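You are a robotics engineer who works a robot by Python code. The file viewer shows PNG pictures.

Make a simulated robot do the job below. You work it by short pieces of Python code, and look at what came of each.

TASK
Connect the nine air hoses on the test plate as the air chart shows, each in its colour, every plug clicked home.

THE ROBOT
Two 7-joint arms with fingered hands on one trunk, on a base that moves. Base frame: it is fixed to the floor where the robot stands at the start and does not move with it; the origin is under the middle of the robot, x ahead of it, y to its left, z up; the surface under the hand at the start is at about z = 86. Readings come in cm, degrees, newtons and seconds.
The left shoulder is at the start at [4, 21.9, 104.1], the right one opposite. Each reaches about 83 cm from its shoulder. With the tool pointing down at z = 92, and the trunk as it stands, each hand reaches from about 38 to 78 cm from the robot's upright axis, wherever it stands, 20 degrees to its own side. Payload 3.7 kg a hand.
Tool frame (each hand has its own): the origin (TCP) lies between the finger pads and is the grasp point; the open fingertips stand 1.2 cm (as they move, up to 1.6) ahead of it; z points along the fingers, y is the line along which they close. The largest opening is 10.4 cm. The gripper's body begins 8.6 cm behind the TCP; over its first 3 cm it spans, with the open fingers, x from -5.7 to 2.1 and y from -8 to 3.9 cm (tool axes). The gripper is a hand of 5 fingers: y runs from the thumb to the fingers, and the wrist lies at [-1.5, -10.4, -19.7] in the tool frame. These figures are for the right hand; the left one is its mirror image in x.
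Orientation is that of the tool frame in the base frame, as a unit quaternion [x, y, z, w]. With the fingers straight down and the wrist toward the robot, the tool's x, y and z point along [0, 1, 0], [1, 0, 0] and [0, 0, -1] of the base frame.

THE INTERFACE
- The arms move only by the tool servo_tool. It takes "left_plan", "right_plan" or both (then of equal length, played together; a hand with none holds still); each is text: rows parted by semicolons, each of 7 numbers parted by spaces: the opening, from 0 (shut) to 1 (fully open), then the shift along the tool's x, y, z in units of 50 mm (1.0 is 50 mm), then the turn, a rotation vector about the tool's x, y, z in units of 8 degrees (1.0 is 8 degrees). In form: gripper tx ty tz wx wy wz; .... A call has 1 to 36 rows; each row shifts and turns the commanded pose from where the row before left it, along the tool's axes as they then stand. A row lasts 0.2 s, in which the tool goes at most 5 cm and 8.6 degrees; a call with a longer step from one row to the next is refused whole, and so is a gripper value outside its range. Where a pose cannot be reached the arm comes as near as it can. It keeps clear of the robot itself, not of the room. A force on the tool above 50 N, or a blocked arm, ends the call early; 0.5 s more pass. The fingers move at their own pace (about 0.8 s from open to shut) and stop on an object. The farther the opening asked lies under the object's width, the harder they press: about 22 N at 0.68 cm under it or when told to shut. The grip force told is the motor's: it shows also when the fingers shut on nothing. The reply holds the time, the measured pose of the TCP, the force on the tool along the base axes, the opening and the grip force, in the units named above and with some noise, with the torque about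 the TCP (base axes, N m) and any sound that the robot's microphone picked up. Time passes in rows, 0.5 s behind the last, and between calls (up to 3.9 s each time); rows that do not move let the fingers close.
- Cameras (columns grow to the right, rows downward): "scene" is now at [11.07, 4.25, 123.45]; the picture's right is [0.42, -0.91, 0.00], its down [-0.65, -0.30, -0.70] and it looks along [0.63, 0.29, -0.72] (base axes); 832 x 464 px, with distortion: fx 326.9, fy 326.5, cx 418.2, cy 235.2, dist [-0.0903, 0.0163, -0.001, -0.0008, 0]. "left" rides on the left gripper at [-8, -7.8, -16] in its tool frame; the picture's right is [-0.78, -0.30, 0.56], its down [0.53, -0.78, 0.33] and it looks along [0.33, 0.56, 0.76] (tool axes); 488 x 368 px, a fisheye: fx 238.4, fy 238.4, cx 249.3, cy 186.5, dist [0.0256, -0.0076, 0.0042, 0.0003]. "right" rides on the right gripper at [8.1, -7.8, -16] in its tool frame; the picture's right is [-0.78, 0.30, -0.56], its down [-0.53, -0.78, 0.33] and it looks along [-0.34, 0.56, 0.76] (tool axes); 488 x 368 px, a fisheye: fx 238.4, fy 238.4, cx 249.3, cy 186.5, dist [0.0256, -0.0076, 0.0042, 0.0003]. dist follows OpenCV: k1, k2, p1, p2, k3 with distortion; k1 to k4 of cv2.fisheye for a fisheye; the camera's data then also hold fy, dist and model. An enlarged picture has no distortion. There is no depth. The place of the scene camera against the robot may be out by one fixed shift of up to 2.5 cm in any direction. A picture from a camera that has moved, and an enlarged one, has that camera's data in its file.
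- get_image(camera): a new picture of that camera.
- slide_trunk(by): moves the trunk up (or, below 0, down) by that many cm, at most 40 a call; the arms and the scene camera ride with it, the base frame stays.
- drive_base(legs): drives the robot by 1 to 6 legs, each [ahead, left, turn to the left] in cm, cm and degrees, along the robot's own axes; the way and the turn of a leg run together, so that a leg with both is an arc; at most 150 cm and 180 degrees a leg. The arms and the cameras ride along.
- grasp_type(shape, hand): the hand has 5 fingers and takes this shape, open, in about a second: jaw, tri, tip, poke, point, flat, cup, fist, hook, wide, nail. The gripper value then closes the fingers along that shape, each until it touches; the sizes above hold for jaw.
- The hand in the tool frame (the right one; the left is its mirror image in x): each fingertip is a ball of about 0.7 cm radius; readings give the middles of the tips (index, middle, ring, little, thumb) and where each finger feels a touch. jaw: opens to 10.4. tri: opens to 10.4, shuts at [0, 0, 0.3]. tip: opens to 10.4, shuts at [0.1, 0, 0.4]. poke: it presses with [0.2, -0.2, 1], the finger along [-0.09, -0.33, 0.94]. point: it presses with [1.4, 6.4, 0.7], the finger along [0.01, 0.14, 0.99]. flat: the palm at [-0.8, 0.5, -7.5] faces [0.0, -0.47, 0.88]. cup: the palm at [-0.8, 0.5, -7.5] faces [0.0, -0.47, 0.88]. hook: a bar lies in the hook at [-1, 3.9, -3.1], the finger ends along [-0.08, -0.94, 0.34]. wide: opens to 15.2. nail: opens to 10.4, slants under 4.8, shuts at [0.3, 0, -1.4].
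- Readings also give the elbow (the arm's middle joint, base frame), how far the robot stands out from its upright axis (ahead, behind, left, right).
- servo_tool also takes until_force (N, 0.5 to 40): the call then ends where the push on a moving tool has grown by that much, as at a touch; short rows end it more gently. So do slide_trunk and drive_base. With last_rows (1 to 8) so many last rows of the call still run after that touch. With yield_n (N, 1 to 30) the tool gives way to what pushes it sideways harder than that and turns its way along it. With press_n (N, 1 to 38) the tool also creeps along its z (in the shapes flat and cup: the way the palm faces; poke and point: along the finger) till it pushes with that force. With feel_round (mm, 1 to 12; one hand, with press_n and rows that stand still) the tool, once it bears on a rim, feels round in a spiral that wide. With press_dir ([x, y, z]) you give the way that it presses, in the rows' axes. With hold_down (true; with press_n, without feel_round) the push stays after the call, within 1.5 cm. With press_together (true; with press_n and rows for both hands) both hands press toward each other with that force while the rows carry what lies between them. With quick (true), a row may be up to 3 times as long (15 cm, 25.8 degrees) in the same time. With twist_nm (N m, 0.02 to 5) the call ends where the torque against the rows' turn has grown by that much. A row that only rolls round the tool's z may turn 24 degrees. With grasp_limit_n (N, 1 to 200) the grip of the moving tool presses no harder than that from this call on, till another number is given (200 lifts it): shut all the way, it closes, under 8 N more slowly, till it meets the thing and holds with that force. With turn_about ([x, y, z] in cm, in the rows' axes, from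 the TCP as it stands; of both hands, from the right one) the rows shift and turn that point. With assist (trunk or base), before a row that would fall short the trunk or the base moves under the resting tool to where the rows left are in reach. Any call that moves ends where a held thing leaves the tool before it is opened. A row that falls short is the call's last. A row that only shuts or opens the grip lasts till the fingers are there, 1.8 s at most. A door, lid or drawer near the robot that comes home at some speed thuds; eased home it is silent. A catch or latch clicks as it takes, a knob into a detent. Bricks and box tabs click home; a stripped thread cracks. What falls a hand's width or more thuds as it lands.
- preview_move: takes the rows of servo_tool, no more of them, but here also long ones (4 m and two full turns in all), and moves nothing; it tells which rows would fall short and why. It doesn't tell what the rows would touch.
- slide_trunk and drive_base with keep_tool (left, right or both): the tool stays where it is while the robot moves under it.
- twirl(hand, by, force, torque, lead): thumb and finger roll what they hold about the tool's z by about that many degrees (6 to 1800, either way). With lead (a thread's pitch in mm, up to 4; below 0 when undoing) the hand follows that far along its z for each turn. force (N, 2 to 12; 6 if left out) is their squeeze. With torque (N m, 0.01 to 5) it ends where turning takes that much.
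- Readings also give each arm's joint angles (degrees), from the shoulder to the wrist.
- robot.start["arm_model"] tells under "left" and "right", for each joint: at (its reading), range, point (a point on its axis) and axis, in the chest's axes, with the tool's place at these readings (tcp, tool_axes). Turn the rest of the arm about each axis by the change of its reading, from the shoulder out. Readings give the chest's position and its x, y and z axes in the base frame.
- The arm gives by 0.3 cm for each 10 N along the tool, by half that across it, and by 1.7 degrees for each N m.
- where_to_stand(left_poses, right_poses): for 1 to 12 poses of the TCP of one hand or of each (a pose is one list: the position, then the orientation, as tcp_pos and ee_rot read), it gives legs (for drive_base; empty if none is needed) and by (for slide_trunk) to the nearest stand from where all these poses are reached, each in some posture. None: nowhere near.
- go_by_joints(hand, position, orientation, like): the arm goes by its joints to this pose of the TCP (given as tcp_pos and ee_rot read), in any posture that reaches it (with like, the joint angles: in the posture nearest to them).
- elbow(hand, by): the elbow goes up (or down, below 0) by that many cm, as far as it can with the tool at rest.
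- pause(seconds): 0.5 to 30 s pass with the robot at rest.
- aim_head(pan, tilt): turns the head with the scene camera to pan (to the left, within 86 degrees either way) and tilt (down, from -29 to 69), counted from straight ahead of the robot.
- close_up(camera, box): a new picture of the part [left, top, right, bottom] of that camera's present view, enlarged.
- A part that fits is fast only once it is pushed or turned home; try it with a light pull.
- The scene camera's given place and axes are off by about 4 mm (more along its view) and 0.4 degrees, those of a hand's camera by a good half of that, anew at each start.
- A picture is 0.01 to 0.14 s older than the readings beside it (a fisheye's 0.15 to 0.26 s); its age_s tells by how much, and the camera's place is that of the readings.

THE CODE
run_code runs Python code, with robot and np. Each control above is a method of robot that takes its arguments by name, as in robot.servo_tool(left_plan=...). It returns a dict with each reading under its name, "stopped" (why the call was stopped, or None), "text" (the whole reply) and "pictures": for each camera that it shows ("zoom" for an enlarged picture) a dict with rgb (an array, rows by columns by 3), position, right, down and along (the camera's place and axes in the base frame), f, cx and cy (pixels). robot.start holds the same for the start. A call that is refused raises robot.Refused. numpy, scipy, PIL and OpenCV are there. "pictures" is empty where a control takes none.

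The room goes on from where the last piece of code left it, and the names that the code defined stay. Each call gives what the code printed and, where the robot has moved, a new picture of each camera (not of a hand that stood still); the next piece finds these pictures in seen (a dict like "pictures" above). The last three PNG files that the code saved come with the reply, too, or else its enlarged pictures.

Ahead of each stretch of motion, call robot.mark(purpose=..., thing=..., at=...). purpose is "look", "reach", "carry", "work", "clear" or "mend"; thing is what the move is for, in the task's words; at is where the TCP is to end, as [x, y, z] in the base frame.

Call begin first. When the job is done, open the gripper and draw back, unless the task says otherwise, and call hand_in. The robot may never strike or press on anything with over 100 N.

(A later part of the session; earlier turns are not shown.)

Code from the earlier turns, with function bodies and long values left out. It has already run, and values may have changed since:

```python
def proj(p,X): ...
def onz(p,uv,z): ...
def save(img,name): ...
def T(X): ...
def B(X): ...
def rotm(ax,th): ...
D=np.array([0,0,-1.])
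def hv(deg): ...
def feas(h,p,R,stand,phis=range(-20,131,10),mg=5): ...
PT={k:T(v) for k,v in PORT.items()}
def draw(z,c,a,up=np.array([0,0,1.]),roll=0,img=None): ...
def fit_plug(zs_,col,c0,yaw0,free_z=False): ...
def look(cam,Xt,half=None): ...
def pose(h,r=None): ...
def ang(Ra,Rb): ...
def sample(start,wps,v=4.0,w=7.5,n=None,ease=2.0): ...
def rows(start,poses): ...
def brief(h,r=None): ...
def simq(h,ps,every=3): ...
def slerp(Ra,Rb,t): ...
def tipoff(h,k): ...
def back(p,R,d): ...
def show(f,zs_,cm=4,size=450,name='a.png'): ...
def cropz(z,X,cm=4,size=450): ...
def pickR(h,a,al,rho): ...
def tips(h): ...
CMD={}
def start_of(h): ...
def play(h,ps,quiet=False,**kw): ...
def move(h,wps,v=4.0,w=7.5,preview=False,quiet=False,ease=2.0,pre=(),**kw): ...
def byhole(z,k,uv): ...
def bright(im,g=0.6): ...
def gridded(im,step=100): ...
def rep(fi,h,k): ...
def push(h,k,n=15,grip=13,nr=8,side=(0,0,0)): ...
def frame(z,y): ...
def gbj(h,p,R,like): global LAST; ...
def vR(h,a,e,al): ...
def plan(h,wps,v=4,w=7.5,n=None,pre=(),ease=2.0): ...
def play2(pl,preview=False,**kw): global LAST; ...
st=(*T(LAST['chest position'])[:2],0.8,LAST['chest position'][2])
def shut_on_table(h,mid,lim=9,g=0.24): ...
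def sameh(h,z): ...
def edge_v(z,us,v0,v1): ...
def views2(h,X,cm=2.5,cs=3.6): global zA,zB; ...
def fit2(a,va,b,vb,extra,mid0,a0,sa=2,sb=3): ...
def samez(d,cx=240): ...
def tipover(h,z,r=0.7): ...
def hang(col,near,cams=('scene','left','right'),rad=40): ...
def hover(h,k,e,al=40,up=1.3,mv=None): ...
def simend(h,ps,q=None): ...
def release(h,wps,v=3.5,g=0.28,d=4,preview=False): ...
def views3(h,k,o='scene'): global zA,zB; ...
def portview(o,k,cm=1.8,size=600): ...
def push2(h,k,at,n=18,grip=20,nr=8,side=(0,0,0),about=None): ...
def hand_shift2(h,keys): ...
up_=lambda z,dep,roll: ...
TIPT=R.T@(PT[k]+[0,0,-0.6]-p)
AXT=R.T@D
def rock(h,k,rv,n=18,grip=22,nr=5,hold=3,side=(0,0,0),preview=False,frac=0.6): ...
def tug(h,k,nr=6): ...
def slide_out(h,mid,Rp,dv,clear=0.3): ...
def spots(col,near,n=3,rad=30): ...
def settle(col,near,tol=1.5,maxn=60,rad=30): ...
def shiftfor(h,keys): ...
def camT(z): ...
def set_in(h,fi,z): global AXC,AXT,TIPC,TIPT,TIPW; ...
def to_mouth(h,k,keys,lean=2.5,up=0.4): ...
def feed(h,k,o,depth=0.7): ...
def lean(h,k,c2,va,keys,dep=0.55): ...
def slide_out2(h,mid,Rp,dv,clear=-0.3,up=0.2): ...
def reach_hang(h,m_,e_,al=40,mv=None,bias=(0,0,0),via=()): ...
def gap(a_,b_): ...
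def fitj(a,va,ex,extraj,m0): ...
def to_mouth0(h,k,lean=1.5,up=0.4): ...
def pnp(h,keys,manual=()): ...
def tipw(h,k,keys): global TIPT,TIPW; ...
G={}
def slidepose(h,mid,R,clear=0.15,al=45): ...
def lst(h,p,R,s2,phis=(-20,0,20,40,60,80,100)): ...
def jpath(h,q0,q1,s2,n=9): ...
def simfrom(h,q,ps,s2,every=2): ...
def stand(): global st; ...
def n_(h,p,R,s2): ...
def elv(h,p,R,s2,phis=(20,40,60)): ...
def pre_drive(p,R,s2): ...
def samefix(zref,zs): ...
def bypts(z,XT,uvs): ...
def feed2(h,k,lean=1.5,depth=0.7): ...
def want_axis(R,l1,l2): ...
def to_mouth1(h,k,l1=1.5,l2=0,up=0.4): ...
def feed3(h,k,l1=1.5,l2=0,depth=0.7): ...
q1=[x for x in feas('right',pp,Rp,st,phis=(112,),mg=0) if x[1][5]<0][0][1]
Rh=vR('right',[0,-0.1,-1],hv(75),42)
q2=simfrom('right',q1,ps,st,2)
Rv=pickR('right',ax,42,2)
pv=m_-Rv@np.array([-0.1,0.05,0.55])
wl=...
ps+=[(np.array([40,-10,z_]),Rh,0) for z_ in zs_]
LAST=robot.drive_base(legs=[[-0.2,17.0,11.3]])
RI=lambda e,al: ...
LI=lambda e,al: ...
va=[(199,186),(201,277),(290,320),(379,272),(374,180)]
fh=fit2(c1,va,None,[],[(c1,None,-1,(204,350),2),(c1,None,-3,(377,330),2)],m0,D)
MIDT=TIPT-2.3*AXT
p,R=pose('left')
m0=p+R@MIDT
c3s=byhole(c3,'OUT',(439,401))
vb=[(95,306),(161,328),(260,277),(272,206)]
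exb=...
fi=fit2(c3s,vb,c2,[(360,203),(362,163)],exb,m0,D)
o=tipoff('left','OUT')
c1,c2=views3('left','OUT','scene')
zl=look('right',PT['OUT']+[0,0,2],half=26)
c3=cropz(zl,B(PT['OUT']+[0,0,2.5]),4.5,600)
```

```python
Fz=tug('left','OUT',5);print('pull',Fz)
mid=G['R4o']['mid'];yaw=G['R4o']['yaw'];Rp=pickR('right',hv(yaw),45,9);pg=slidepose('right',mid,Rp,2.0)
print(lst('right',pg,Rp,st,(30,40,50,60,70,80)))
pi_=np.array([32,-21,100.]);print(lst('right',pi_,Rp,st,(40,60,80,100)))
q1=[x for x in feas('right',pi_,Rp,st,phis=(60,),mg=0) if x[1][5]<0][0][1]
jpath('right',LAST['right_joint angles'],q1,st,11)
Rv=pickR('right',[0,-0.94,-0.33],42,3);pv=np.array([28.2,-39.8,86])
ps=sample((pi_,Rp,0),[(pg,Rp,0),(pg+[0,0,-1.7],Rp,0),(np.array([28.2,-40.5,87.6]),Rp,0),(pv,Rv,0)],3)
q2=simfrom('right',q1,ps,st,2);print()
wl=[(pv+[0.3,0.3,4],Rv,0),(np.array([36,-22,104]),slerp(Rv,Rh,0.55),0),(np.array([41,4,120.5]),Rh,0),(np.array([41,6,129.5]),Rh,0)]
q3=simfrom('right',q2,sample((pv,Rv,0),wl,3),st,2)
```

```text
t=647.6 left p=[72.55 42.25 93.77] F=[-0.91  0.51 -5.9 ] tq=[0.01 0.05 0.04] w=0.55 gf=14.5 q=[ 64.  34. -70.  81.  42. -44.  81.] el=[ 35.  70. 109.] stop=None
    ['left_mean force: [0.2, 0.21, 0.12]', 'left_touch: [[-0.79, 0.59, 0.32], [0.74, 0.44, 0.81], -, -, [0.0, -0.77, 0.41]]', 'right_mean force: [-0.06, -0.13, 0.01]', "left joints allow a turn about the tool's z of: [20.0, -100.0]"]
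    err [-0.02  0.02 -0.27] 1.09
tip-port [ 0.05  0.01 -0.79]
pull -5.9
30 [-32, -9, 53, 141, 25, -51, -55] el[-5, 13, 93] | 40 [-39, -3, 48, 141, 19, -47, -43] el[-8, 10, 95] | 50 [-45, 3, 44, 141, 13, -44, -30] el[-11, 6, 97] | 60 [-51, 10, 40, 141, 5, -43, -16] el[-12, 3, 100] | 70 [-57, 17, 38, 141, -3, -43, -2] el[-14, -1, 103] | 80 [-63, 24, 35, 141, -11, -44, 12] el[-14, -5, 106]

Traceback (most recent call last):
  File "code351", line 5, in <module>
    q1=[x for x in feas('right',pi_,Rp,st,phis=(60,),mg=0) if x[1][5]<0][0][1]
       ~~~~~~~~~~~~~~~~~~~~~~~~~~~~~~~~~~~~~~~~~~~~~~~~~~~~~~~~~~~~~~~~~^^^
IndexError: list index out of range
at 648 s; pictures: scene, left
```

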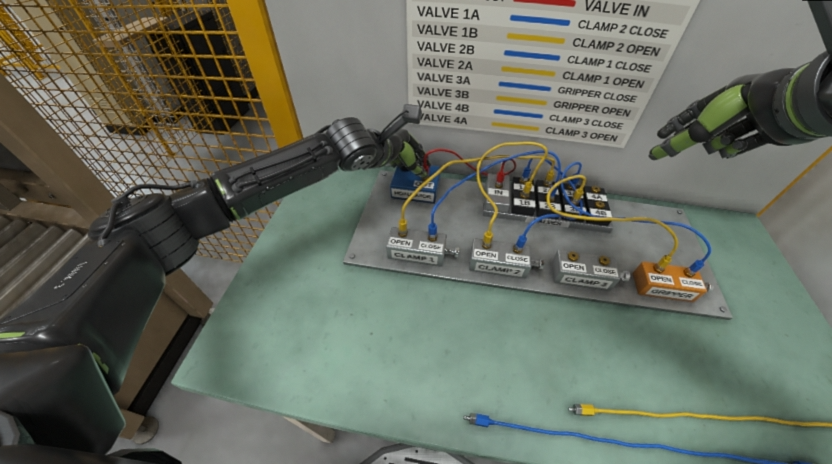

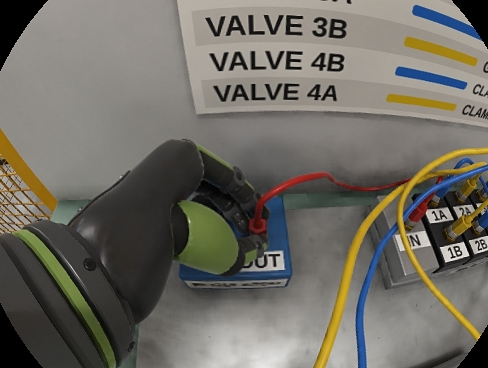

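```python
print([l for l in LAST['text'].split('\n') if 'trunk' in l])
for al,rho in ((45,9),(55,6),(62,4),(70,3)):
    Rp=pickR('right',hv(yaw),al,rho)
    for cl in (0,2,6):
        pg=slidepose('right',mid,Rp,cl,al);print(al,cl,n_('right',pg,Rp,st),lst('right',pg,Rp,st,(50,70)))
Rp=pickR('right',hv(yaw),62,4)
for pi_ in ([38,-20,96],[36,-24,96],[34,-22,94],[42,-15,100]):
    print(pi_,n_('right',np.array(pi_,float),Rp,st),lst('right',np.array(pi_,float),Rp,st,(60,)))
```

```text
['trunk travel left (down, up): [-43.8, 3.3]']
45 0 20..80 50 [-45, 2, 42, 138, 11, -40, -31] el[-11, 7, 97] | 70 [-56, 16, 35, 138, -7, -40, -1] el[-13, 0, 102]
45 2 - 50 [-45, 3, 44, 141, 13, -44, -30] el[-11, 6, 97] | 70 [-57, 17, 38, 141, -3, -43, -2] el[-14, -1, 103]
45 6 - 
55 0 -10..70 50 [-43, 8, 48, 137, 27, -53, -34] el[-10, 4, 97] | 70 [-56, 20, 43, 137, 17, -45, -10] el[-13, -3, 103]
55 2 -10..70 50 [-43, 9, 51, 140, 29, -56, -32] el[-10, 3, 97] | 70 [-57, 21, 46, 140, 20, -48, -10] el[-13, -3, 103]
55 6 - 
62 0 -10..70 50 [-42, 12, 52, 136, 36, -60, -33] el[-9, 2, 97] | 70 [-56, 23, 47, 136, 31, -50, -14] el[-12, -4, 103]
62 2 -10..70 50 [-42, 14, 55, 138, 38, -64, -31] el[-9, 0, 97] | 70 [-57, 25, 51, 138, 34, -52, -13] el[-12, -5, 104]
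62 6 - 50 [-42, 18, 60, 142, 43, -71, -27] el[-8, -2, 98] | 70 [-59, 28, 59, 142, 40, -58, -11] el[-12, -7, 105]
70 0 -10..70 50 [-41, 16, 56, 132, 46, -66, -32] el[-8, -1, 97] | 70 [-56, 26, 52, 132, 45, -53, -17] el[-11, -6, 104]
70 2 -10..70 50 [-41, 18, 58, 134, 48, -69, -30] el[-8, -2, 97] | 70 [-57, 28, 55, 134, 48, -55, -16] el[-12, -7, 105]
70 6 0..70 50 [-42, 22, 64, 138, 53, -75, -25] el[-8, -4, 98] | 70 [-60, 30, 63, 138, 53, -60, -13] el[-12, -8, 106]
[38, -20, 96] -10..80 60 [-38, 46, 48, 134, 37, -72, -3] el[-1, -14, 103]
[36, -24, 96] -10..70 60 [-43, 43, 56, 129, 43, -68, -12] el[-3, -13, 103]
[34, -22, 94] -10..70 60 [-45, 37, 54, 133, 40, -66, -12] el[-5, -11, 102]
[42, -15, 100] -10..80 60 [-24, 57, 36, 137, 35, -86, 10] el[6, -18, 105]
at 648 s; pictures: none, as the robot has not moved
```

```python
pi_=np.array([38,-19.5,97.]);pg=slidepose('right',mid,Rp,2.0,62)
q1=[x for x in feas('right',pi_,Rp,st,phis=(52,),mg=0) if x[1][5]<0][0][1];print(q1)
jpath('right',LAST['right_joint angles'],q1,st,9)
Rv=pickR('right',[0,-0.94,-0.33],42,3);pv=np.array([28.2,-39.8,86])
ps=sample((pi_,Rp,0),[(pg+[1,0,1.5],Rp,0),(pg,Rp,0),(pg+[0,0,-1.7],Rp,0),(np.array([28.2,-40.5,87.6]),Rp,0),(pv,Rv,0)],3)
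q2=simfrom('right',q1,ps,st,2);print()
wl=[(pv+[0.5,0.3,4],Rv,0),(np.array([39,-24,102]),slerp(Rv,Rh,0.55),0),(np.array([43,4,120.5]),Rh,0),(np.array([43,5,129.5]),Rh,0)]
q3=simfrom('right',q2,sample((pv,Rv,0),wl,3),st,2)
CMD.pop('left',None);p,R=pose('left')
wl_=[(back(p,R,3.5),R,0.24),(np.array([68.5,47.5,104]),LI(-75,34),0.28),(np.array([55,43,108]),LI(-72,38),0.3),(np.array([46,28,101]),LI(-70,40),0.3),(np.array([43,22,99]),LI(-70,40),0.3)]
a_=plan('left',wl_,3.5,pre=(0.22,0.24));simq('left',a_,3);print(robot.preview_move(left_plan='; '.join(rows((p,R),a_)))['text'].split('\n')[0])
```

```text
[-30.94  42.28  47.51 134.92  36.43 -78.85  -7.89]
0.00 tcp [ 55.  10. 117.] el [ 26. -18. 123.] wrist [ 40.   7. 133.] cam [ 47.  13. 134.]
0.12 tcp [ 54.  12. 115.] el [ 28. -17. 119.] wrist [ 40.   7. 131.] cam [ 46.  15. 132.]
0.25 tcp [ 54.  13. 113.] el [ 28. -16. 114.] wrist [ 40.   6. 129.] cam [ 44.  16. 130.]
0.38 tcp [ 54.  12. 111.] el [ 26. -16. 110.] wrist [ 40.   4. 126.] cam [ 43.  14. 127.]
0.50 tcp [ 54.   8. 108.] el [ 23. -15. 105.] wrist [ 39.   2. 123.] cam [ 42.  12. 123.]
0.62 tcp [ 53.   3. 105.] el [ 19. -15. 102.] wrist [ 37.  -2. 120.] cam [ 40.   8. 119.]
0.75 tcp [ 50.  -3. 101.] el [ 13. -14.  99.] wrist [ 35.  -5. 117.] cam [ 38.   4. 115.]
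0.88 tcp [ 45. -11.  98.] el [  7. -13.  99.] wrist [ 31.  -9. 115.] cam [ 34.  -0. 110.]
1.00 tcp [ 38. -20.  97.] el [  0. -13. 100.] wrist [ 26. -12. 114.] cam [ 29.  -5. 107.]
0 True [-32.  41.  49. 136.  37. -78.  -9.] [ -0. -12. 100.]
2 True [-40.  31.  53. 139.  37. -72. -15.] [-5. -8. 99.]
4 True [-47.  20.  54. 139.  37. -61. -23.] [-10.  -3. 100.]
6 True [-48.  20.  53. 131.  40. -54. -28.] [-10.  -3. 100.]
8 True [-49.  27.  57. 120.  49. -50. -33.] [ -9.  -6. 102.]
10 True [-50.  34.  60. 108.  59. -47. -40.] [ -8.  -9. 103.]
12 True [-49.  41.  61.  94.  69. -45. -50.] [ -6. -12. 105.]
14 True [-47.  41.  58.  93.  65. -43. -48.] [ -5. -12. 104.]

0 True [-48.  41.  59.  94.  65. -44. -47.] [ -5. -13. 104.]
2 True [-50.  45.  66.  97.  68. -52. -41.] [ -5. -14. 106.]
4 True [-50.  50.  69.  99.  73. -62. -30.] [ -3. -16. 107.]
6 True [-48.  54.  69. 103.  76. -67. -19.] [ -2. -17. 108.]
8 True [-47.  57.  69. 106.  79. -71.  -7.] [ -0. -18. 109.]
10 True [-45.  60.  70. 110.  83. -74.   4.] [  1. -19. 110.]
12 True [-44.  62.  71. 117.  85. -76.  16.] [  2. -19. 110.]
14 True [-43.  65.  71. 124.  87. -77.  28.] [  3. -20. 111.]
16 True [-41.  69.  71. 129.  88. -76.  41.] [  5. -21. 113.]
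18 True [-39.  75.  71. 133.  90. -75.  55.] [  7. -21. 115.]
20 True [-37.  82.  73. 134.  94. -73.  67.] [ 10. -22. 118.]
22 True [-33.  89.  77. 129. 101. -76.  72.] [ 12. -22. 121.]
24 True [-29.  96.  80. 122. 105. -80.  73.] [ 14. -22. 125.]
25 True [-29.  97.  81. 121. 106. -81.  73.] [ 14. -21. 125.]
0 True [ 64.  34. -71.  81.  42. -43.  81.] [ 35.  70. 109.]
3 True [ 66.  37. -70.  85.  46. -46.  79.] [ 35.  72. 110.]
6 True [ 74.  47. -67.  96.  59. -57.  76.] [ 33.  76. 114.]
9 True [ 73.  54. -65. 119.  53. -66.  95.] [ 30.  78. 115.]
12 True [ 71.  48. -67. 135.  42. -79. 114.] [ 32.  76. 114.]
15 True [ 67.  30. -77. 136.  25. -92. 127.] [ 37.  68. 109.]
18 True [  63.   13.  -85.  131.   15. -102.  134.] [ 39.  59. 106.]
19 True [  63.   11.  -86.  130.   14. -103.  134.] [ 39.  58. 106.]
every row is in reach
at 648 s; pictures: scene
```

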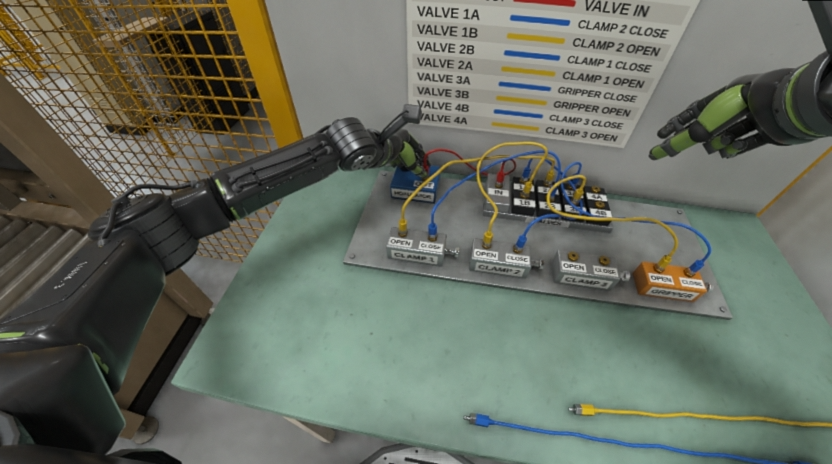

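```python
print(lst('right',pv,Rv,st,(0,10,20,30,40)))
for ph in (10,25):
    qv=[x for x in feas('right',pv,Rv,st,phis=(ph,),mg=0) if x[1][5]<0][0][1]
    wl=[(pv+[0.3,0.3,4],Rv,0),(np.array([30,-34,104]),slerp(Rv,Rh,0.5),0),(np.array([30,-24,121]),Rh,0),(np.array([30,-24,129.5]),Rh,0),(np.array([44,5,129.5]),Rh,0)]
    q3=simfrom('right',qv,sample((pv,Rv,0),wl,3),st,3);print()
```

```text
0 [4, 23, 81, 93, 34, -82, -83] el[13, -5, 92] | 10 [-4, 25, 77, 93, 40, -78, -77] el[9, -5, 92] | 20 [-11, 27, 73, 93, 45, -73, -71] el[6, -6, 93] | 30 [-19, 29, 69, 93, 50, -67, -66] el[3, -7, 95] | 40 [-26, 32, 66, 93, 54, -61, -61] el[0, -9, 97]
0 True [ -4.  25.  77.  94.  40. -79. -76.] [ 9. -6. 93.]
3 True [ -1.  36.  77.  96.  42. -97. -62.] [ 11. -10.  96.]
6 True [   4.   48.   77.   92.   51. -114.  -40.] [ 13. -15. 101.]
9 True [ -13.   58.   82.   92.   77. -114.  -12.] [  8. -18. 105.]
12 True [ -22.   64.   89.   93.   95. -114.   10.] [  6. -20. 109.]
15 True [ -39.   76.  106.   83.  104. -114.   20.] [  7. -21. 116.]
18 True [ -55.   78.  119.   90.  111. -107.   30.] [  6. -22. 118.]
21 True [-57.  80. 116. 105. 113. -97.  44.] [  7. -22. 119.]
24 True [-58.  87. 114. 115. 110. -89.  58.] [ 11. -22. 121.]
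27 True [-60.  98. 113. 120. 104. -84.  72.] [ 16. -21. 124.]
28 True [-60.  99. 113. 120. 103. -84.  73.] [ 16. -21. 124.]

0 True [-15.  28.  71.  94.  48. -71. -68.] [ 4. -7. 94.]
3 True [-14.  38.  75.  96.  52. -88. -54.] [  6. -11.  97.]
6 True [  -9.   50.   78.   92.   61. -107.  -34.] [  8. -16. 101.]
9 True [ -13.   58.   82.   92.   77. -114.  -12.] [  8. -18. 105.]
12 True [ -22.   64.   89.   93.   95. -114.   10.] [  6. -20. 109.]
15 True [ -39.   76.  106.   83.  104. -114.   20.] [  7. -21. 116.]
18 True [ -55.   78.  119.   90.  111. -107.   30.] [  6. -22. 118.]
21 True [-57.  80. 116. 105. 113. -97.  44.] [  7. -22. 119.]
24 True [-58.  87. 114. 115. 110. -89.  58.] [ 11. -22. 121.]
27 True [-60.  98. 113. 120. 104. -84.  72.] [ 16. -21. 124.]
28 True [-60.  99. 113. 120. 103. -84.  73.] [ 16. -21. 124.]
at 648 s; pictures: none, as the robot has not moved
```

```python
for hp in ([30,-24,121],[36,-20,121],[40,-18,121],[36,-10,121],[40,-5,125]):
    for e in (20,45,75,100):
        R_=vR('right',[0,-0.1,-1],hv(e),42);o=[x for x in feas('right',np.array(hp,float),R_,st,phis=range(-20,100,10),mg=3) if x[1][5]<0 and x[1][1]<90]
        print(hp,e,[(x[0],int(x[1][0]),int(x[1][1])) for x in o][:4])
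```

```text
[30, -24, 121] 20 [(20, -24, 56), (30, -39, 54), (40, -53, 52)]
[30, -24, 121] 45 [(20, -27, 59), (30, -41, 57), (40, -55, 54)]
[30, -24, 121] 75 [(30, -36, 67), (40, -53, 66)]
[30, -24, 121] 100 []
[36, -20, 121] 20 [(30, -20, 62), (40, -38, 62), (50, -57, 60)]
[36, -20, 121] 45 [(20, -9, 61), (30, -26, 62), (40, -44, 61), (50, -60, 59)]
[36, -20, 121] 75 [(30, -17, 69), (40, -38, 70), (50, -58, 69)]
[36, -20, 121] 100 [(50, -43, 80)]
[40, -18, 121] 20 [(40, -19, 67), (50, -43, 68)]
[40, -18, 121] 45 [(20, 5, 61), (30, -11, 64), (40, -31, 66), (50, -52, 66)]
[40, -18, 121] 75 [(20, 15, 66), (30, -1, 70), (40, -22, 72), (50, -47, 73)]
[40, -18, 121] 100 [(40, 16, 78), (50, -10, 83)]
[36, -10, 121] 20 []
[36, -10, 121] 45 [(30, -19, 64), (40, -40, 64), (50, -59, 61)]
[36, -10, 121] 75 [(20, 5, 63), (30, -12, 66), (40, -33, 67), (50, -54, 66)]
[36, -10, 121] 100 [(30, 8, 69), (40, -11, 73), (50, -38, 75)]
[40, -5, 125] 20 []
[40, -5, 125] 45 [(40, 1, 79), (50, -49, 80)]
[40, -5, 125] 75 [(20, 35, 65), (30, 21, 72), (40, -3, 77), (50, -45, 79)]
[40, -5, 125] 100 [(30, 40, 70), (40, 30, 77), (50, 6, 83)]
at 648 s; pictures: none, as the robot has not moved
```

```python
for ph in (30,):
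    q1=[x for x in feas('right',pi_,Rp,st,phis=(ph,),mg=0) if x[1][5]<0][0][1];print(q1)
    ps=sample((pi_,Rp,0),[(pg+[1,0,1.5],Rp,0),(pg,Rp,0),(pg+[0,0,-1.7],Rp,0),(np.array([28.2,-40.5,87.6]),Rp,0),(pv,Rv,0)],3)
    q2=simfrom('right',q1,ps,st,3);print()
    for wl in ([(pv+[0.5,0.3,4],Rv,0),(np.array([40,-27,100]),slerp(Rv,Rh,0.55),0),(np.array([43,-10,114]),Rh,0),(np.array([42,4,120.5]),Rh,0),(np.array([42,5,129.5]),Rh,0)],
               [(pv+[0.5,0.3,4],Rv,0),(np.array([35,-25,101]),slerp(Rv,Rh,0.7),0),(np.array([39,-8,113]),Rh,0),(np.array([42,4,120.5]),Rh,0),(np.array([42,5,129.5]),Rh,0)]):
        q3=simfrom('right',q2,sample((pv,Rv,0),wl,3),st,3);print()
jpath('right',LAST['right_joint angles'],q1,st,9)
```

```text
[-13.28  28.93  47.28 134.92  31.25 -90.59 -25.33]
0 True [-14.  28.  48. 136.  32. -90. -26.] [ 5. -6. 94.]
3 True [-27.  14.  57. 140.  37. -80. -36.] [-2.  0. 93.]
6 True [-32.   9.  60. 131.  41. -68. -45.] [-5.  3. 93.]
9 True [-30.  21.  65. 114.  50. -66. -52.] [-3. -3. 95.]
12 True [-28.  33.  67.  94.  58. -63. -61.] [-1. -9. 97.]
14 True [-27.  32.  65.  93.  55. -61. -61.] [-0. -9. 97.]

0 True [-27.  32.  66.  94.  55. -62. -60.] [-0. -9. 97.]
3 True [-25.  41.  68.  97.  59. -76. -45.] [  2. -13. 100.]
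6 True [-19.  48.  61.  98.  63. -85. -26.] [  5. -15. 101.]
9 True [-12.  52.  57. 101.  70. -92.  -7.] [  8. -16. 102.]
12 True [ -6.  55.  54. 107.  78. -97.  12.] [ 10. -17. 103.]
15 True [  0.  57.  51. 114.  86. -98.  33.] [ 12. -18. 104.]
18 True [  5.  62.  45. 126.  89. -95.  52.] [ 13. -19. 107.]
21 True [ 13.  78.  34. 134.  95. -84.  72.] [ 14. -22. 115.]
24 True [ 17.  99.  32. 124. 110. -74.  71.] [ 11. -21. 127.]
25 True [ 16. 101.  32. 122. 111. -74.  71.] [ 10. -21. 128.]

0 True [-27.  32.  66.  94.  55. -62. -60.] [-0. -9. 97.]
3 True [-27.  40.  70.  96.  60. -77. -46.] [  1. -12. 100.]
6 True [-23.  45.  70. 100.  69. -90. -26.] [  3. -14. 101.]
9 True [-17.  47.  68. 105.  77. -98.  -5.] [  5. -15. 101.]
12 True [ -13.   49.   66.  114.   83. -101.   14.] [  7. -15. 101.]
15 True [  -9.   52.   62.  123.   89. -100.   35.] [  9. -16. 102.]
18 True [ -4.  62.  53. 131.  92. -93.  54.] [ 11. -19. 107.]
21 True [  2.  81.  43. 134.  96. -81.  71.] [ 12. -22. 117.]
24 True [  6.  97.  44. 124. 109. -77.  72.] [ 12. -22. 126.]
25 True [  6.  99.  44. 122. 110. -77.  72.] [ 12. -21. 127.]

0.00 tcp [ 55.  10. 117.] el [ 26. -18. 123.] wrist [ 40.   7. 133.] cam [ 47.  13. 134.]
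0.12 tcp [ 54.  13. 116.] el [ 29. -17. 120.] wrist [ 39.   8. 132.] cam [ 45.  16. 133.]
0.25 tcp [ 54.  14. 116.] el [ 30. -15. 115.] wrist [ 39.   8. 131.] cam [ 43.  17. 131.]
0.38 tcp [ 55.  13. 115.] el [ 29. -14. 110.] wrist [ 39.   6. 129.] cam [ 42.  16. 129.]
0.50 tcp [ 55.  10. 113.] el [ 27. -13. 105.] wrist [ 39.   3. 127.] cam [ 41.  14. 126.]
0.62 tcp [ 54.   5. 110.] el [ 24. -11. 101.] wrist [ 38.  -0. 124.] cam [ 40.  10. 122.]
0.75 tcp [ 52.  -3. 106.] el [ 19. -10.  97.] wrist [ 35.  -4. 120.] cam [ 38.   5. 117.]
0.88 tcp [ 47. -11. 101.] el [13. -9. 94.] wrist [ 32.  -8. 117.] cam [ 35.   0. 112.]
1.00 tcp [ 38. -20.  97.] el [ 6. -7. 94.] wrist [ 26. -12. 114.] cam [ 29.  -5. 107.]
at 648 s; pictures: none, as the robot has not moved
```

```python
for e in (75,88):
    Rh2=vR('right',[0,-0.1,-1],hv(e),42)
    wl=[(pv+[0.5,0.3,4],Rv,0),(np.array([41,-26,100]),slerp(Rv,Rh2,0.55),0),(np.array([46,-8,113]),Rh2,0),(np.array([46,8,120.5]),Rh2,0),(np.array([46,9,129.5]),Rh2,0)]
    q3=simfrom('right',q2,sample((pv,Rv,0),wl,3),st,3);print()
    pr,Rr=hover('right','4B',70,30,up=2);s3=(5.5,18,-9,120.3)
    ph,Rph=np.array([46,9,129.5]),Rh2
    Rz=rotm([0,0,1],np.radians(s3[2]-st[2]));ph=Rz@(ph-[st[0],st[1],0])+[s3[0],s3[1],0];print('after the drive',ph)
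    simfrom('right',q3,sample((ph,Rz@Rph,0),[(np.array([59,-5,115]),Rr,0),(pr,Rr,0)],3),s3,3);print()
```

```text
0 True [-27.  32.  66.  94.  55. -62. -60.] [-0. -9. 97.]
3 True [-26.  41.  68.  97.  58. -75. -45.] [  2. -12.  99.]
6 True [-19.  47.  62.  99.  62. -84. -27.] [  5. -15. 101.]
9 True [-12.  51.  55. 101.  68. -90.  -9.] [  8. -16. 102.]
12 True [ -5.  54.  50. 106.  74. -94.  10.] [ 11. -17. 103.]
15 True [  3.  57.  44. 112.  80. -94.  29.] [ 13. -18. 104.]
18 True [  9.  60.  37. 122.  84. -92.  48.] [ 15. -18. 106.]
21 True [ 21.  72.  18. 131.  85. -83.  68.] [ 16. -21. 112.]
24 True [ 69.  69. -20. 129.  88. -91.  81.] [ 23. -20. 118.]
27 True [  84.   61.  -24.  121.   89. -102.   82.] [ 27. -17. 121.]

after the drive [ 40.69 -10.78 129.5 ]
0 True [  84.   60.  -24.  120.   88. -102.   81.] [ 18. -34. 120.]
3 True [ 79.  54. -31. 116.  77. -96.  77.] [ 21. -32. 118.]
6 True [ 75.  47. -39. 109.  67. -90.  72.] [ 25. -30. 116.]
9 True [ 72.  39. -45. 100.  59. -83.  69.] [ 27. -27. 114.]
12 True [ 68.  32. -50.  91.  51. -75.  67.] [ 30. -24. 111.]
15 True [ 65.  23. -54.  80.  45. -65.  67.] [ 31. -20. 109.]
18 True [ 63.  17. -57.  71.  41. -59.  66.] [ 32. -16. 108.]

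0 True [-27.  32.  66.  94.  55. -62. -60.] [-0. -9. 97.]
3 True [-26.  42.  68.  96.  59. -76. -47.] [  2. -13. 100.]
6 True [-20.  50.  61.  96.  65. -85. -30.] [  5. -16. 102.]
9 True [-12.  55.  53.  96.  73. -91. -14.] [  9. -17. 104.]
12 True [ -5.  60.  46.  99.  82. -94.   2.] [ 11. -18. 106.]
15 True [  3.  63.  39. 103.  91. -92.  18.] [ 13. -19. 107.]
18 True [  8.  66.  32. 112.  96. -88.  34.] [ 14. -20. 109.]
21 True [ 20.  78.  14. 123.  99. -74.  51.] [ 15. -21. 115.]
24 True [ 65.  68. -17. 121.  96. -89.  65.] [ 23. -19. 117.]
27 True [ 81.  60. -22. 114.  96. -99.  68.] [ 27. -17. 120.]

after the drive [ 40.69 -10.78 129.5 ]
0 True [ 81.  60. -22. 114.  95. -99.  68.] [ 18. -34. 120.]
3 True [ 78.  54. -30. 111.  83. -94.  67.] [ 21. -32. 118.]
6 True [ 75.  46. -38. 107.  70. -89.  67.] [ 25. -30. 116.]
9 True [ 72.  39. -45. 100.  59. -83.  68.] [ 27. -27. 114.]
12 True [ 68.  32. -50.  91.  51. -75.  67.] [ 30. -24. 111.]
15 True [ 65.  23. -54.  80.  44. -66.  67.] [ 31. -20. 109.]
18 True [ 63.  17. -57.  71.  41. -59.  66.] [ 32. -16. 108.]
at 648 s; pictures: none, as the robot has not moved
```

```python
robot.mark(purpose='reach',thing='outer plug of the last blue hose (valve 4B to clamp 3 close)',at=B(slidepose('right',mid,Rp,0,62)).round(1).tolist())
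q1=[x for x in feas('right',pi_,Rp,st,phis=(35,),mg=0) if x[1][5]<0][0][1]
gbj('right',pi_,Rp,q1)
zr=look('right',mid,half=36);f1=fit_plug([zr],'b',mid,yaw);print(f1['mid'],f1['yaw']);show(f1,[zr])
if np.linalg.norm(f1['mid']-mid)<0.6:
    mid=(mid+f1['mid'])/2;pg=slidepose('right',mid,Rp,2.0,62)
    CMD.pop('left',None);p,R=pose('left')
    wl_=[(back(p,R,3.5),R,0.24),(np.array([68.5,47.5,104]),LI(-75,34),0.28),(np.array([55,43,108]),LI(-72,38),0.3),(np.array([47,31,101]),LI(-70,40),0.3),(np.array([44.5,26,99]),LI(-70,40),0.3)]
    a_=plan('left',wl_,3.5,pre=(0.22,0.24));b_=plan('right',[(pg+[1.5,0,1.8],Rp,0.28),(pg,Rp,0.28)],1.2,ease=3)
    play2({'left':a_,'right':b_},True)
```

```text
t=653.3 right p=[ 37.97 -19.41  96.93] F=[-0.29  0.06 -0.4 ] tq=[0.03 0.02 0.01] w=2.73 gf=0.1 q=[-39.  47.  50. 135.  39. -74.  -2.] el=[ -1. -14. 103.] stop=None
    ['left_touch: [[-0.62, 0.55, 0.33], [0.64, 0.39, 1.05], -, -, [-0.22, -0.77, 0.43]]']
[ 27.93 -19.01  86.72] -90.19251469044266
19 rows ['every row is in reach']
at 653 s; pictures: scene, right, a.png
```

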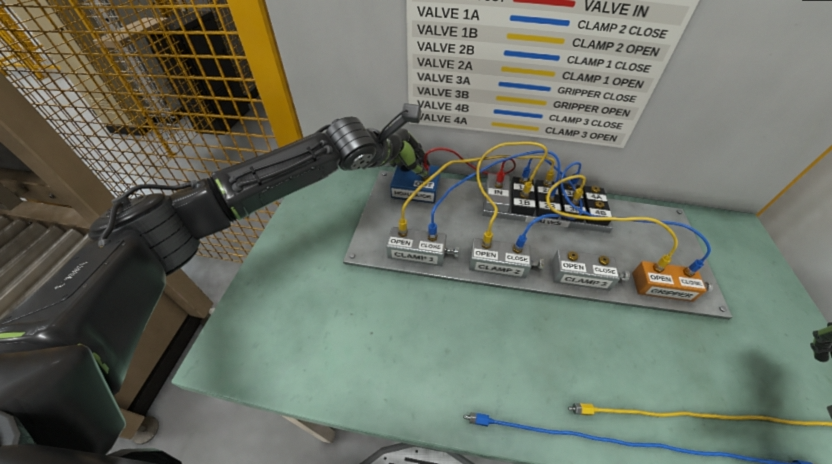

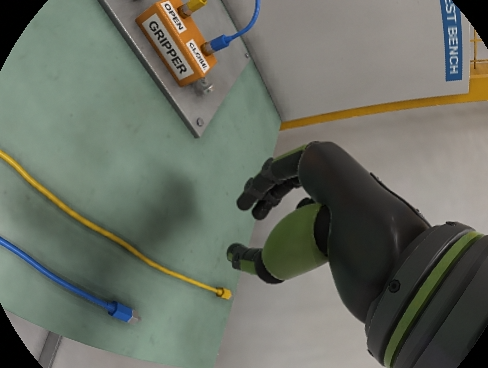

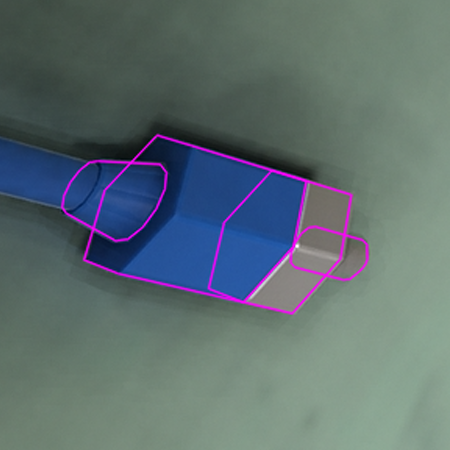

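```python
play2({'left':a_,'right':b_})
zr=look('right',mid,half=36);f1=fit_plug([zr],'b',mid,yaw);print(f1['mid'],f1['yaw']);show(f1,[zr]);print(tips('right'))
```

```text
t=658.7 left p=[44.36 25.93 99.3 ] F=[ 0.02  0.1  -0.8 ] tq=[-0.03 -0.02 -0.01] w=3.07 gf=0.1 q=[ 62.  20. -82. 134.  16. -98. 131.] el=[ 37.  63. 106.] stop=None
    ["left joints allow a turn about the tool's z of: [360.0, -50.0]", "right joints allow a turn about the tool's z of: [40.0, -290.0]"]
    err [ 0.14  0.07 -0.3 ] 0.35
t=658.7 right p=[ 28.05 -18.79  89.2 ] F=[-0.05  0.22 -0.6 ] tq=[ 0.02 -0.   -0.02] w=2.73 gf=0.0 q=[-50.  19.  53. 139.  38. -58. -22.] el=[-11.  -2. 100.] stop=None
    ["left joints allow a turn about the tool's z of: [360.0, -50.0]", "right joints allow a turn about the tool's z of: [40.0, -290.0]"]
    err [ 0.02 -0.04  0.06] 0.35
[ 28.16 -19.27  86.72] -90.05420014581189
[[ 30.17 -18.23  88.62]
 [ 30.29 -19.65  89.35]
 [ 25.9  -18.9   88.82]]
at 659 s; pictures: scene, right, left, a.png
```

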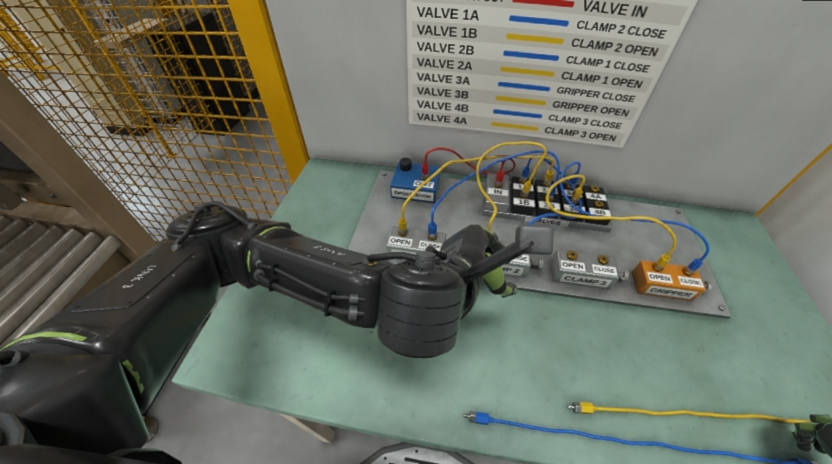

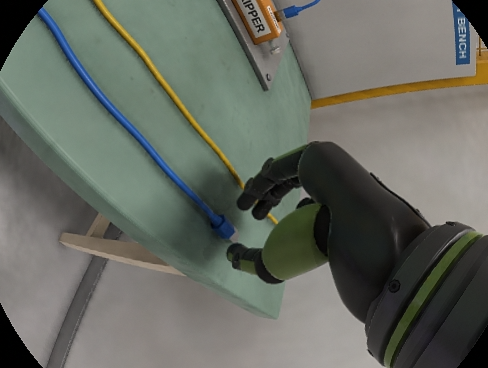

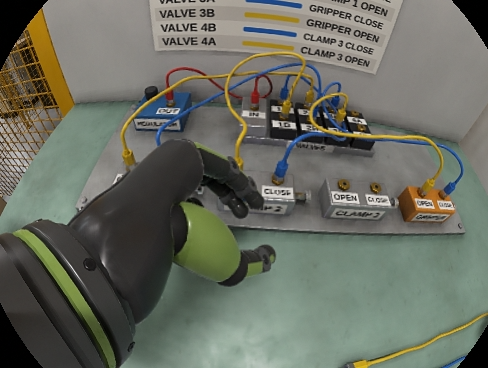

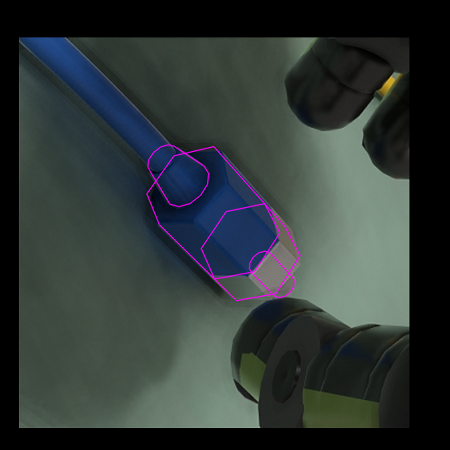

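```python
mid=f1['mid'];h='right'
p,R=pose(h);pc,_=start_of(h);pg=slidepose(h,mid,Rp,-0.3,62)+(pc-p)*0.7
move(h,[(pg+[0,0,0.8],Rp,0.28),(pg,Rp,0.28)],v=0.6,until_force=2,ease=1);print(tips(h))
touched=bool(LAST['stopped']) or T(LAST[h+'_force'])[2]>1.5
pc,Rc=start_of(h);pc=pc+[0,0,0.2 if touched else 0];play(h,[(pc,Rc,0.22),(pc,Rc,0)],grasp_limit_n=3);print(tips(h),LAST[h+'_fingertips'])
ft=np.array(LAST[h+'_fingertips'])
if ft[0,1]-ft[4,1]>1.9:
    pc,Rc=start_of('right');q=np.array([28.8,-40.7,pc[2]])
    robot.mark(purpose='carry',thing='blue plug to the table edge',at=B(q).round(1).tolist())
    ps=plan('right',[(q+[0,5,0],Rc,0)],v=2.0,ease=2);ps=plan('right',[(q,Rc,0)],v=1.6,ease=3);play('right',ps);print(LAST['right_fingertips'])
    p,R=pose('right');X=np.array([p[0]-0.4,p[1]+0.2,85.6]);zA=look('right',X,half=36);a=cropz(zA,B(X),2.5,600);save(gridded(bright(a['rgb'],.6)),'a.png')
```

```text
t=660.4 right p=[ 28.14 -18.91  87.46] F=[-0.15  0.24  1.4 ] tq=[ 0.   -0.04  0.01] w=2.7 gf=0.0 q=[-49.  18.  50. 136.  36. -55. -23.] el=[-11.  -2. 100.] stop=stopped in row 5 (right hand): the force on the tool changed by as much as was asked; the commanded pose now lies on the row's line, as far along as the tool got
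    ['right_touch: [[1.3, 2.2, 1.22], -, -, -, -]', "right joints allow a turn about the tool's z of: [40.0, -240.0]", "stopped in row 5 (right hand): the force on the tool changed by as much as was asked; the commanded pose now lies on the row's line, as far along as the tool got"]
    err [ 0.03 -0.09 -0.46] 0.44
[[ 30.27 -18.35  86.87]
 [ 30.39 -19.77  87.62]
 [ 26.   -19.01  87.08]]
t=662.1 right p=[ 28.05 -19.07  87.76] F=[ 0.79 -0.58  1.8 ] tq=[-0.03  0.02  0.03] w=0.58 gf=3.7 q=[-49.  18.  51. 136.  36. -56. -23.] el=[-11.  -2. 100.] stop=None
    ['right_touch: [[0.99, 0.64, 0.6], [-0.47, 0.39, 0.97], -, -, [0.06, -0.66, 0.65]]', "right joints allow a turn about the tool's z of: [40.0, -250.0]"]
    err [ 0.1   0.16 -0.1 ] 0.15
[[ 29.21 -18.46  87.  ]
 [ 28.84 -19.94  87.85]
 [ 26.86 -19.14  87.36]] [[0.92, 1.11, 0.47], [-0.79, 0.79, 0.38], [-2.48, -0.72, -5.77], [-3.63, -0.76, -6.28], [0.1, -1.21, 0.3]]
t=666.0 right p=[ 28.87 -40.36  87.89] F=[-0.13  0.34 -0.3 ] tq=[ 0.    0.02 -0.02] w=0.01 gf=3.2 q=[-45.  42.  62.  92.  68. -48. -52.] el=[ -5. -13. 104.] stop=stopped in row 17 (right hand): the held thing left the tool; the commanded pose is now the measured one
    ["right joints allow a turn about the tool's z of: [280.0, -170.0]", 'stopped in row 17 (right hand): the held thing left the tool; the commanded pose is now the measured one']
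    err [-0.07 -0.34 -0.23] 0.34
[[0.91, 0.38, 0.36], [-0.86, 0.28, 0.33], [-2.56, -0.72, -5.54], [-3.6, -0.81, -6.16], [-0.05, -0.69, 0.27]]
at 666 s; pictures: scene, right, a.png
```

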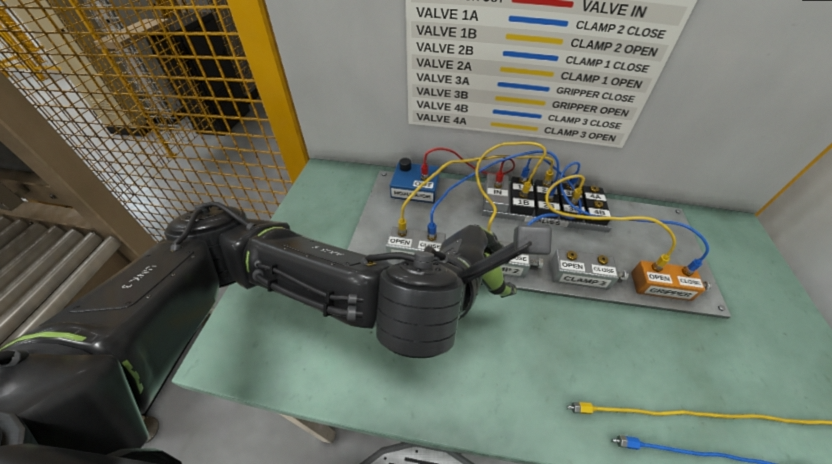

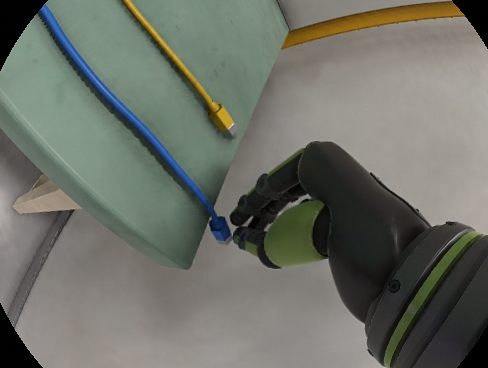

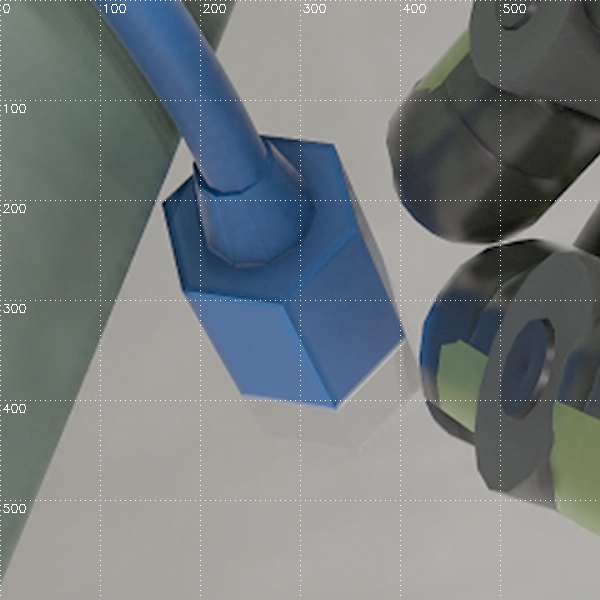

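```python
va=[(163,203),(185,290),(287,307),(359,235),(334,144)]
ex=[(a,-0.78,-1,(242,393),3),(a,-0.78,-2,(336,408),3),(a,-0.78,-3,(404,338),3),(a,0,-1,(265,435),5),(a,0,-2,(355,449),5)]
a0=np.array([0,-0.94,-0.33]);fa=fit2(a,va,None,[],ex,X,a0);print(fa['mid'],fa['at'],fa['cost'])
print([T(onz(a,uv,86)).round(2).tolist() for uv in [(235,2),(120,285),(2,585)]])
save(draw(a,fa['c'],fa['a'],fa['up'],fa['roll'],bright(a['rgb'],.6)),'a.png')
m_=fa['mid'];ax=fa['at']
Rv=pickR('right',ax,42,3);pv=m_-Rv@np.array([-0.1,0.05,0.55]);print(pv,ang(Rv,Rp))
ps=plan('right',[(pv+[0,-0.3,1.4],Rv,0.3),(pv,Rv,0.3)],v=1.0,pre=(0.3,))
Rh2=vR('right',[0,-0.1,-1],hv(80),42)
wl=[(pv+[0.5,0.3,4],Rv,0),(np.array([41,-26,100]),slerp(Rv,Rh2,0.55),0),(np.array([46,-8,113]),Rh2,0),(np.array([45.5,8,120.5]),Rh2,0),(np.array([45.5,9,129.5]),Rh2,0)]
ps2=sample((pv,Rv,0),wl,3);simq('right',ps+ps2,3)
```

```text
[ 28.33 -39.84  85.83] [ 0.05 -0.94 -0.33] 3.503869783315067
[[29.67, -37.74, 86.0], [27.17, -37.74, 86.0], [24.93, -37.78, 86.0]]
[ 28.25 -39.49  86.26] 1.7679297747502072
0 True [-45.  42.  62.  92.  68. -47. -52.] [ -5. -13. 103.]
3 True [-46.  40.  61.  94.  67. -47. -53.] [ -5. -12. 103.]
6 True [-46.  40.  61.  94.  67. -47. -52.] [ -5. -12. 103.]
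9 True [-48.  48.  68.  97.  73. -60. -40.] [ -4. -15. 106.]
12 True [-44.  56.  65.  98.  78. -67. -23.] [  0. -18. 108.]
15 True [-41.  63.  62.  99.  86. -71.  -7.] [  3. -20. 110.]
18 True [-38.  68.  62. 103.  92. -73.   8.] [  5. -21. 111.]
21 True [-35.  73.  61. 109.  99. -72.  24.] [  7. -21. 113.]
24 True [-34.  77.  62. 118. 100. -69.  42.] [  8. -22. 115.]
27 True [-33.  86.  63. 128.  97. -65.  62.] [ 11. -22. 119.]
30 True [-29.  99.  67. 126. 102. -67.  72.] [ 15. -21. 126.]
33 True [-25. 106.  70. 118. 109. -71.  72.] [ 16. -20. 129.]
at 666 s; pictures: a.png
```

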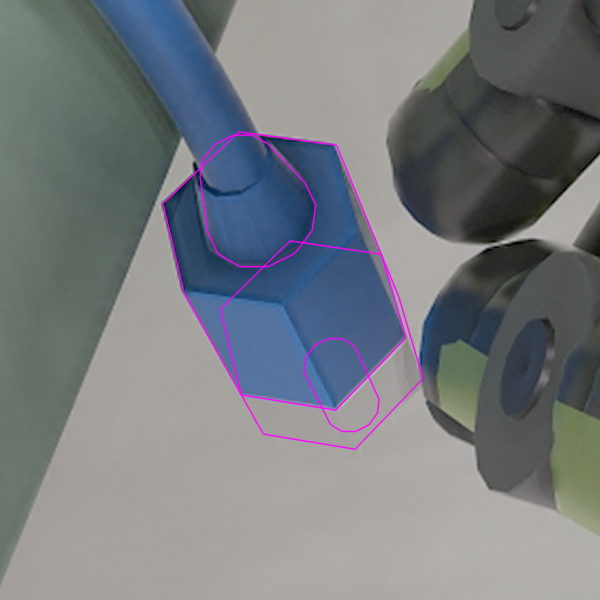

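```python
robot.mark(purpose='reach',thing='overhanging blue plug',at=B(pv).round(1).tolist())
LAST=robot.elbow(hand='right',by=-8);CMD.pop('right',None);brief('right')
pv=pv+[0.05,-0.12,-0.08]
move('right',[(pv+[0,-0.3,1.4],Rv,0.3),(pv,Rv,0.3)],v=1.0,pre=(0.3,))
p,R=pose('right');print(R.T@(m_-p));zl=look('right',m_,half=40);sz=samez(zl);save(tipover('right',sz),'b.png');print(proj(sz,B(m_)))
simq('right',sample((pv,Rv,0),wl,3),3)
```

```text
t=667.3 right p=[ 28.89 -40.37  87.9 ] F=[ 0.45 -0.3   0.2 ] tq=[ 0.02 -0.01 -0.02] w=0.01 gf=2.8 q=[-20.  32.  70.  92.  54. -69. -66.] el=[ 3. -9. 96.] stop=None
t=670.1 right p=[ 28.09 -39.45  86.13] F=[-0.53 -1.01  1.6 ] tq=[ 0.04 -0.02 -0.05] w=3.09 gf=0.1 q=[-21.  30.  69.  93.  54. -67. -68.] el=[ 2. -8. 95.] stop=None
    ['right_touch: [[1.52, 2.83, -0.44], -, -, -, -]', "right joints allow a turn about the tool's z of: [130.0, -170.0]"]
    err [ 0.21 -0.16  0.05] 0.37
[-0.2   0.22  0.46]
[203.62 230.25]
0 True [-21.  31.  69.  94.  54. -68. -67.] [ 2. -8. 95.]
3 True [-19.  39.  70.  97.  56. -82. -51.] [  4. -12.  98.]
6 True [-12.  45.  62.  98.  59. -91. -32.] [  8. -14.  99.]
9 True [ -3.  49.  54.  99.  65. -97. -14.] [ 11. -15. 100.]
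12 True [   6.   52.   47.  103.   72. -102.    4.] [ 14. -16. 102.]
15 True [  14.   53.   40.  109.   78. -103.   24.] [ 17. -16. 103.]
18 True [  22.   53.   32.  118.   82. -103.   43.] [ 19. -16. 104.]
21 True [  34.   56.   16.  128.   83. -100.   61.] [ 22. -17. 107.]
24 True [  62.   57.   -5.  126.   86. -104.   75.] [ 27. -17. 114.]
27 True [  79.   52.  -13.  118.   87. -110.   77.] [ 30. -15. 118.]
at 670 s; pictures: scene, right, b.png
```

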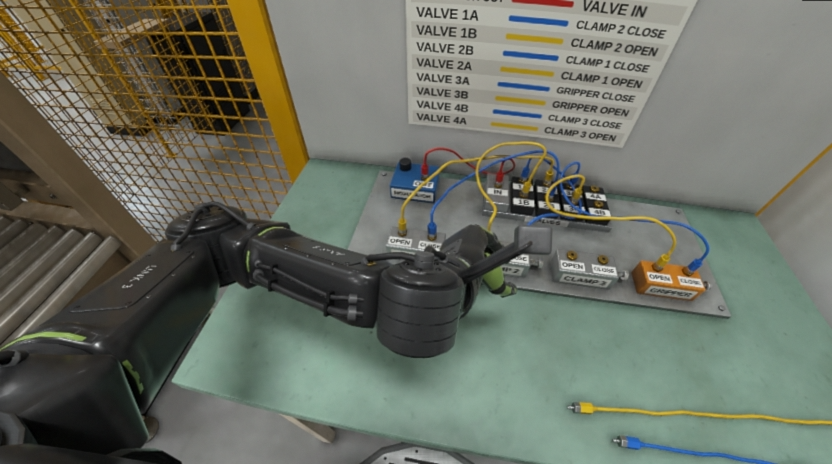

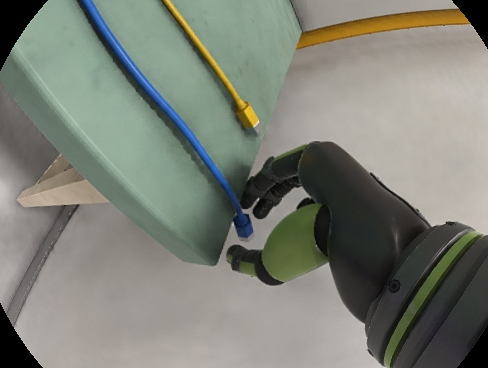

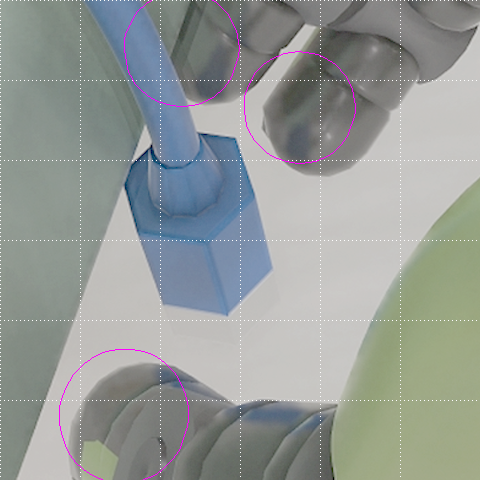

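```python
pc,Rc=start_of('right');pc=pc+Rc@np.array([-0.08,0.03,-0.06]);play('right',[(pc,Rc,0.3),(pc,Rc,0.2),(pc,Rc,0)],grasp_limit_n=13,quiet=True);ft=np.array(LAST['right_fingertips']);print(ft,[l for l in LAST['text'].split('\n') if 'touch' in l],LAST['right_gripper_force'])
zl=look('right',m_,half=40);sz=samez(zl);save(tipover('right',sz),'b.png')
if ft[0,1]-ft[4,1]>2.0 and 1.9<ft[1,1]-ft[4,1]<2.55:
    robot.mark(purpose='carry',thing='blue hose (valve 4B to clamp 3 close)',at=B([45.5,9,129.5]).round(1).tolist())
    wl=[(pc+[0.5,0.3,4],Rc,0),(np.array([40,-26,102]),slerp(Rc,Rh2,0.55),0),(np.array([45,-8,116]),Rh2,0),(np.array([45.3,8.5,121.6]),Rh2,0)]
    ps=plan('right',wl,v=3.0,ease=3);play('right',ps);print(LAST['right_fingertips'])
```

```text
[[ 0.81  1.5   0.43]
 [-0.93  1.27  0.19]
 [-2.49 -0.68 -6.19]
 [-3.53 -0.75 -6.76]
 [ 0.11 -0.98  0.13]] ['right_touch: [[0.64, 1.07, 0.14], [-0.62, 0.99, 1.05], -, -, [0.29, -0.42, 0.36]]'] 10.0
t=677.4 right p=[ 45.29   8.56 121.63] F=[ 0.54  0.6  -0.6 ] tq=[-0.03 -0.04  0.02] w=1.0 gf=13.0 q=[  9. 104.  22. 129. 105. -56.  70.] el=[ 11. -21. 128.] stop=None
    ['right_touch: [[0.75, 1.0, 0.26], [-0.49, 0.65, 1.02], -, -, [0.34, -0.4, 0.31]]', "right joints allow a turn about the tool's z of: [140.0, -80.0]"]
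    err [ 0.01 -0.06 -0.03] 0.2
[[0.86, 1.39, 0.4], [-0.94, 1.06, 0.23], [-2.54, -0.42, -6.57], [-3.71, -0.55, -7.08], [0.11, -0.86, 0.27]]
at 678 s; pictures: scene, right, b.png
```

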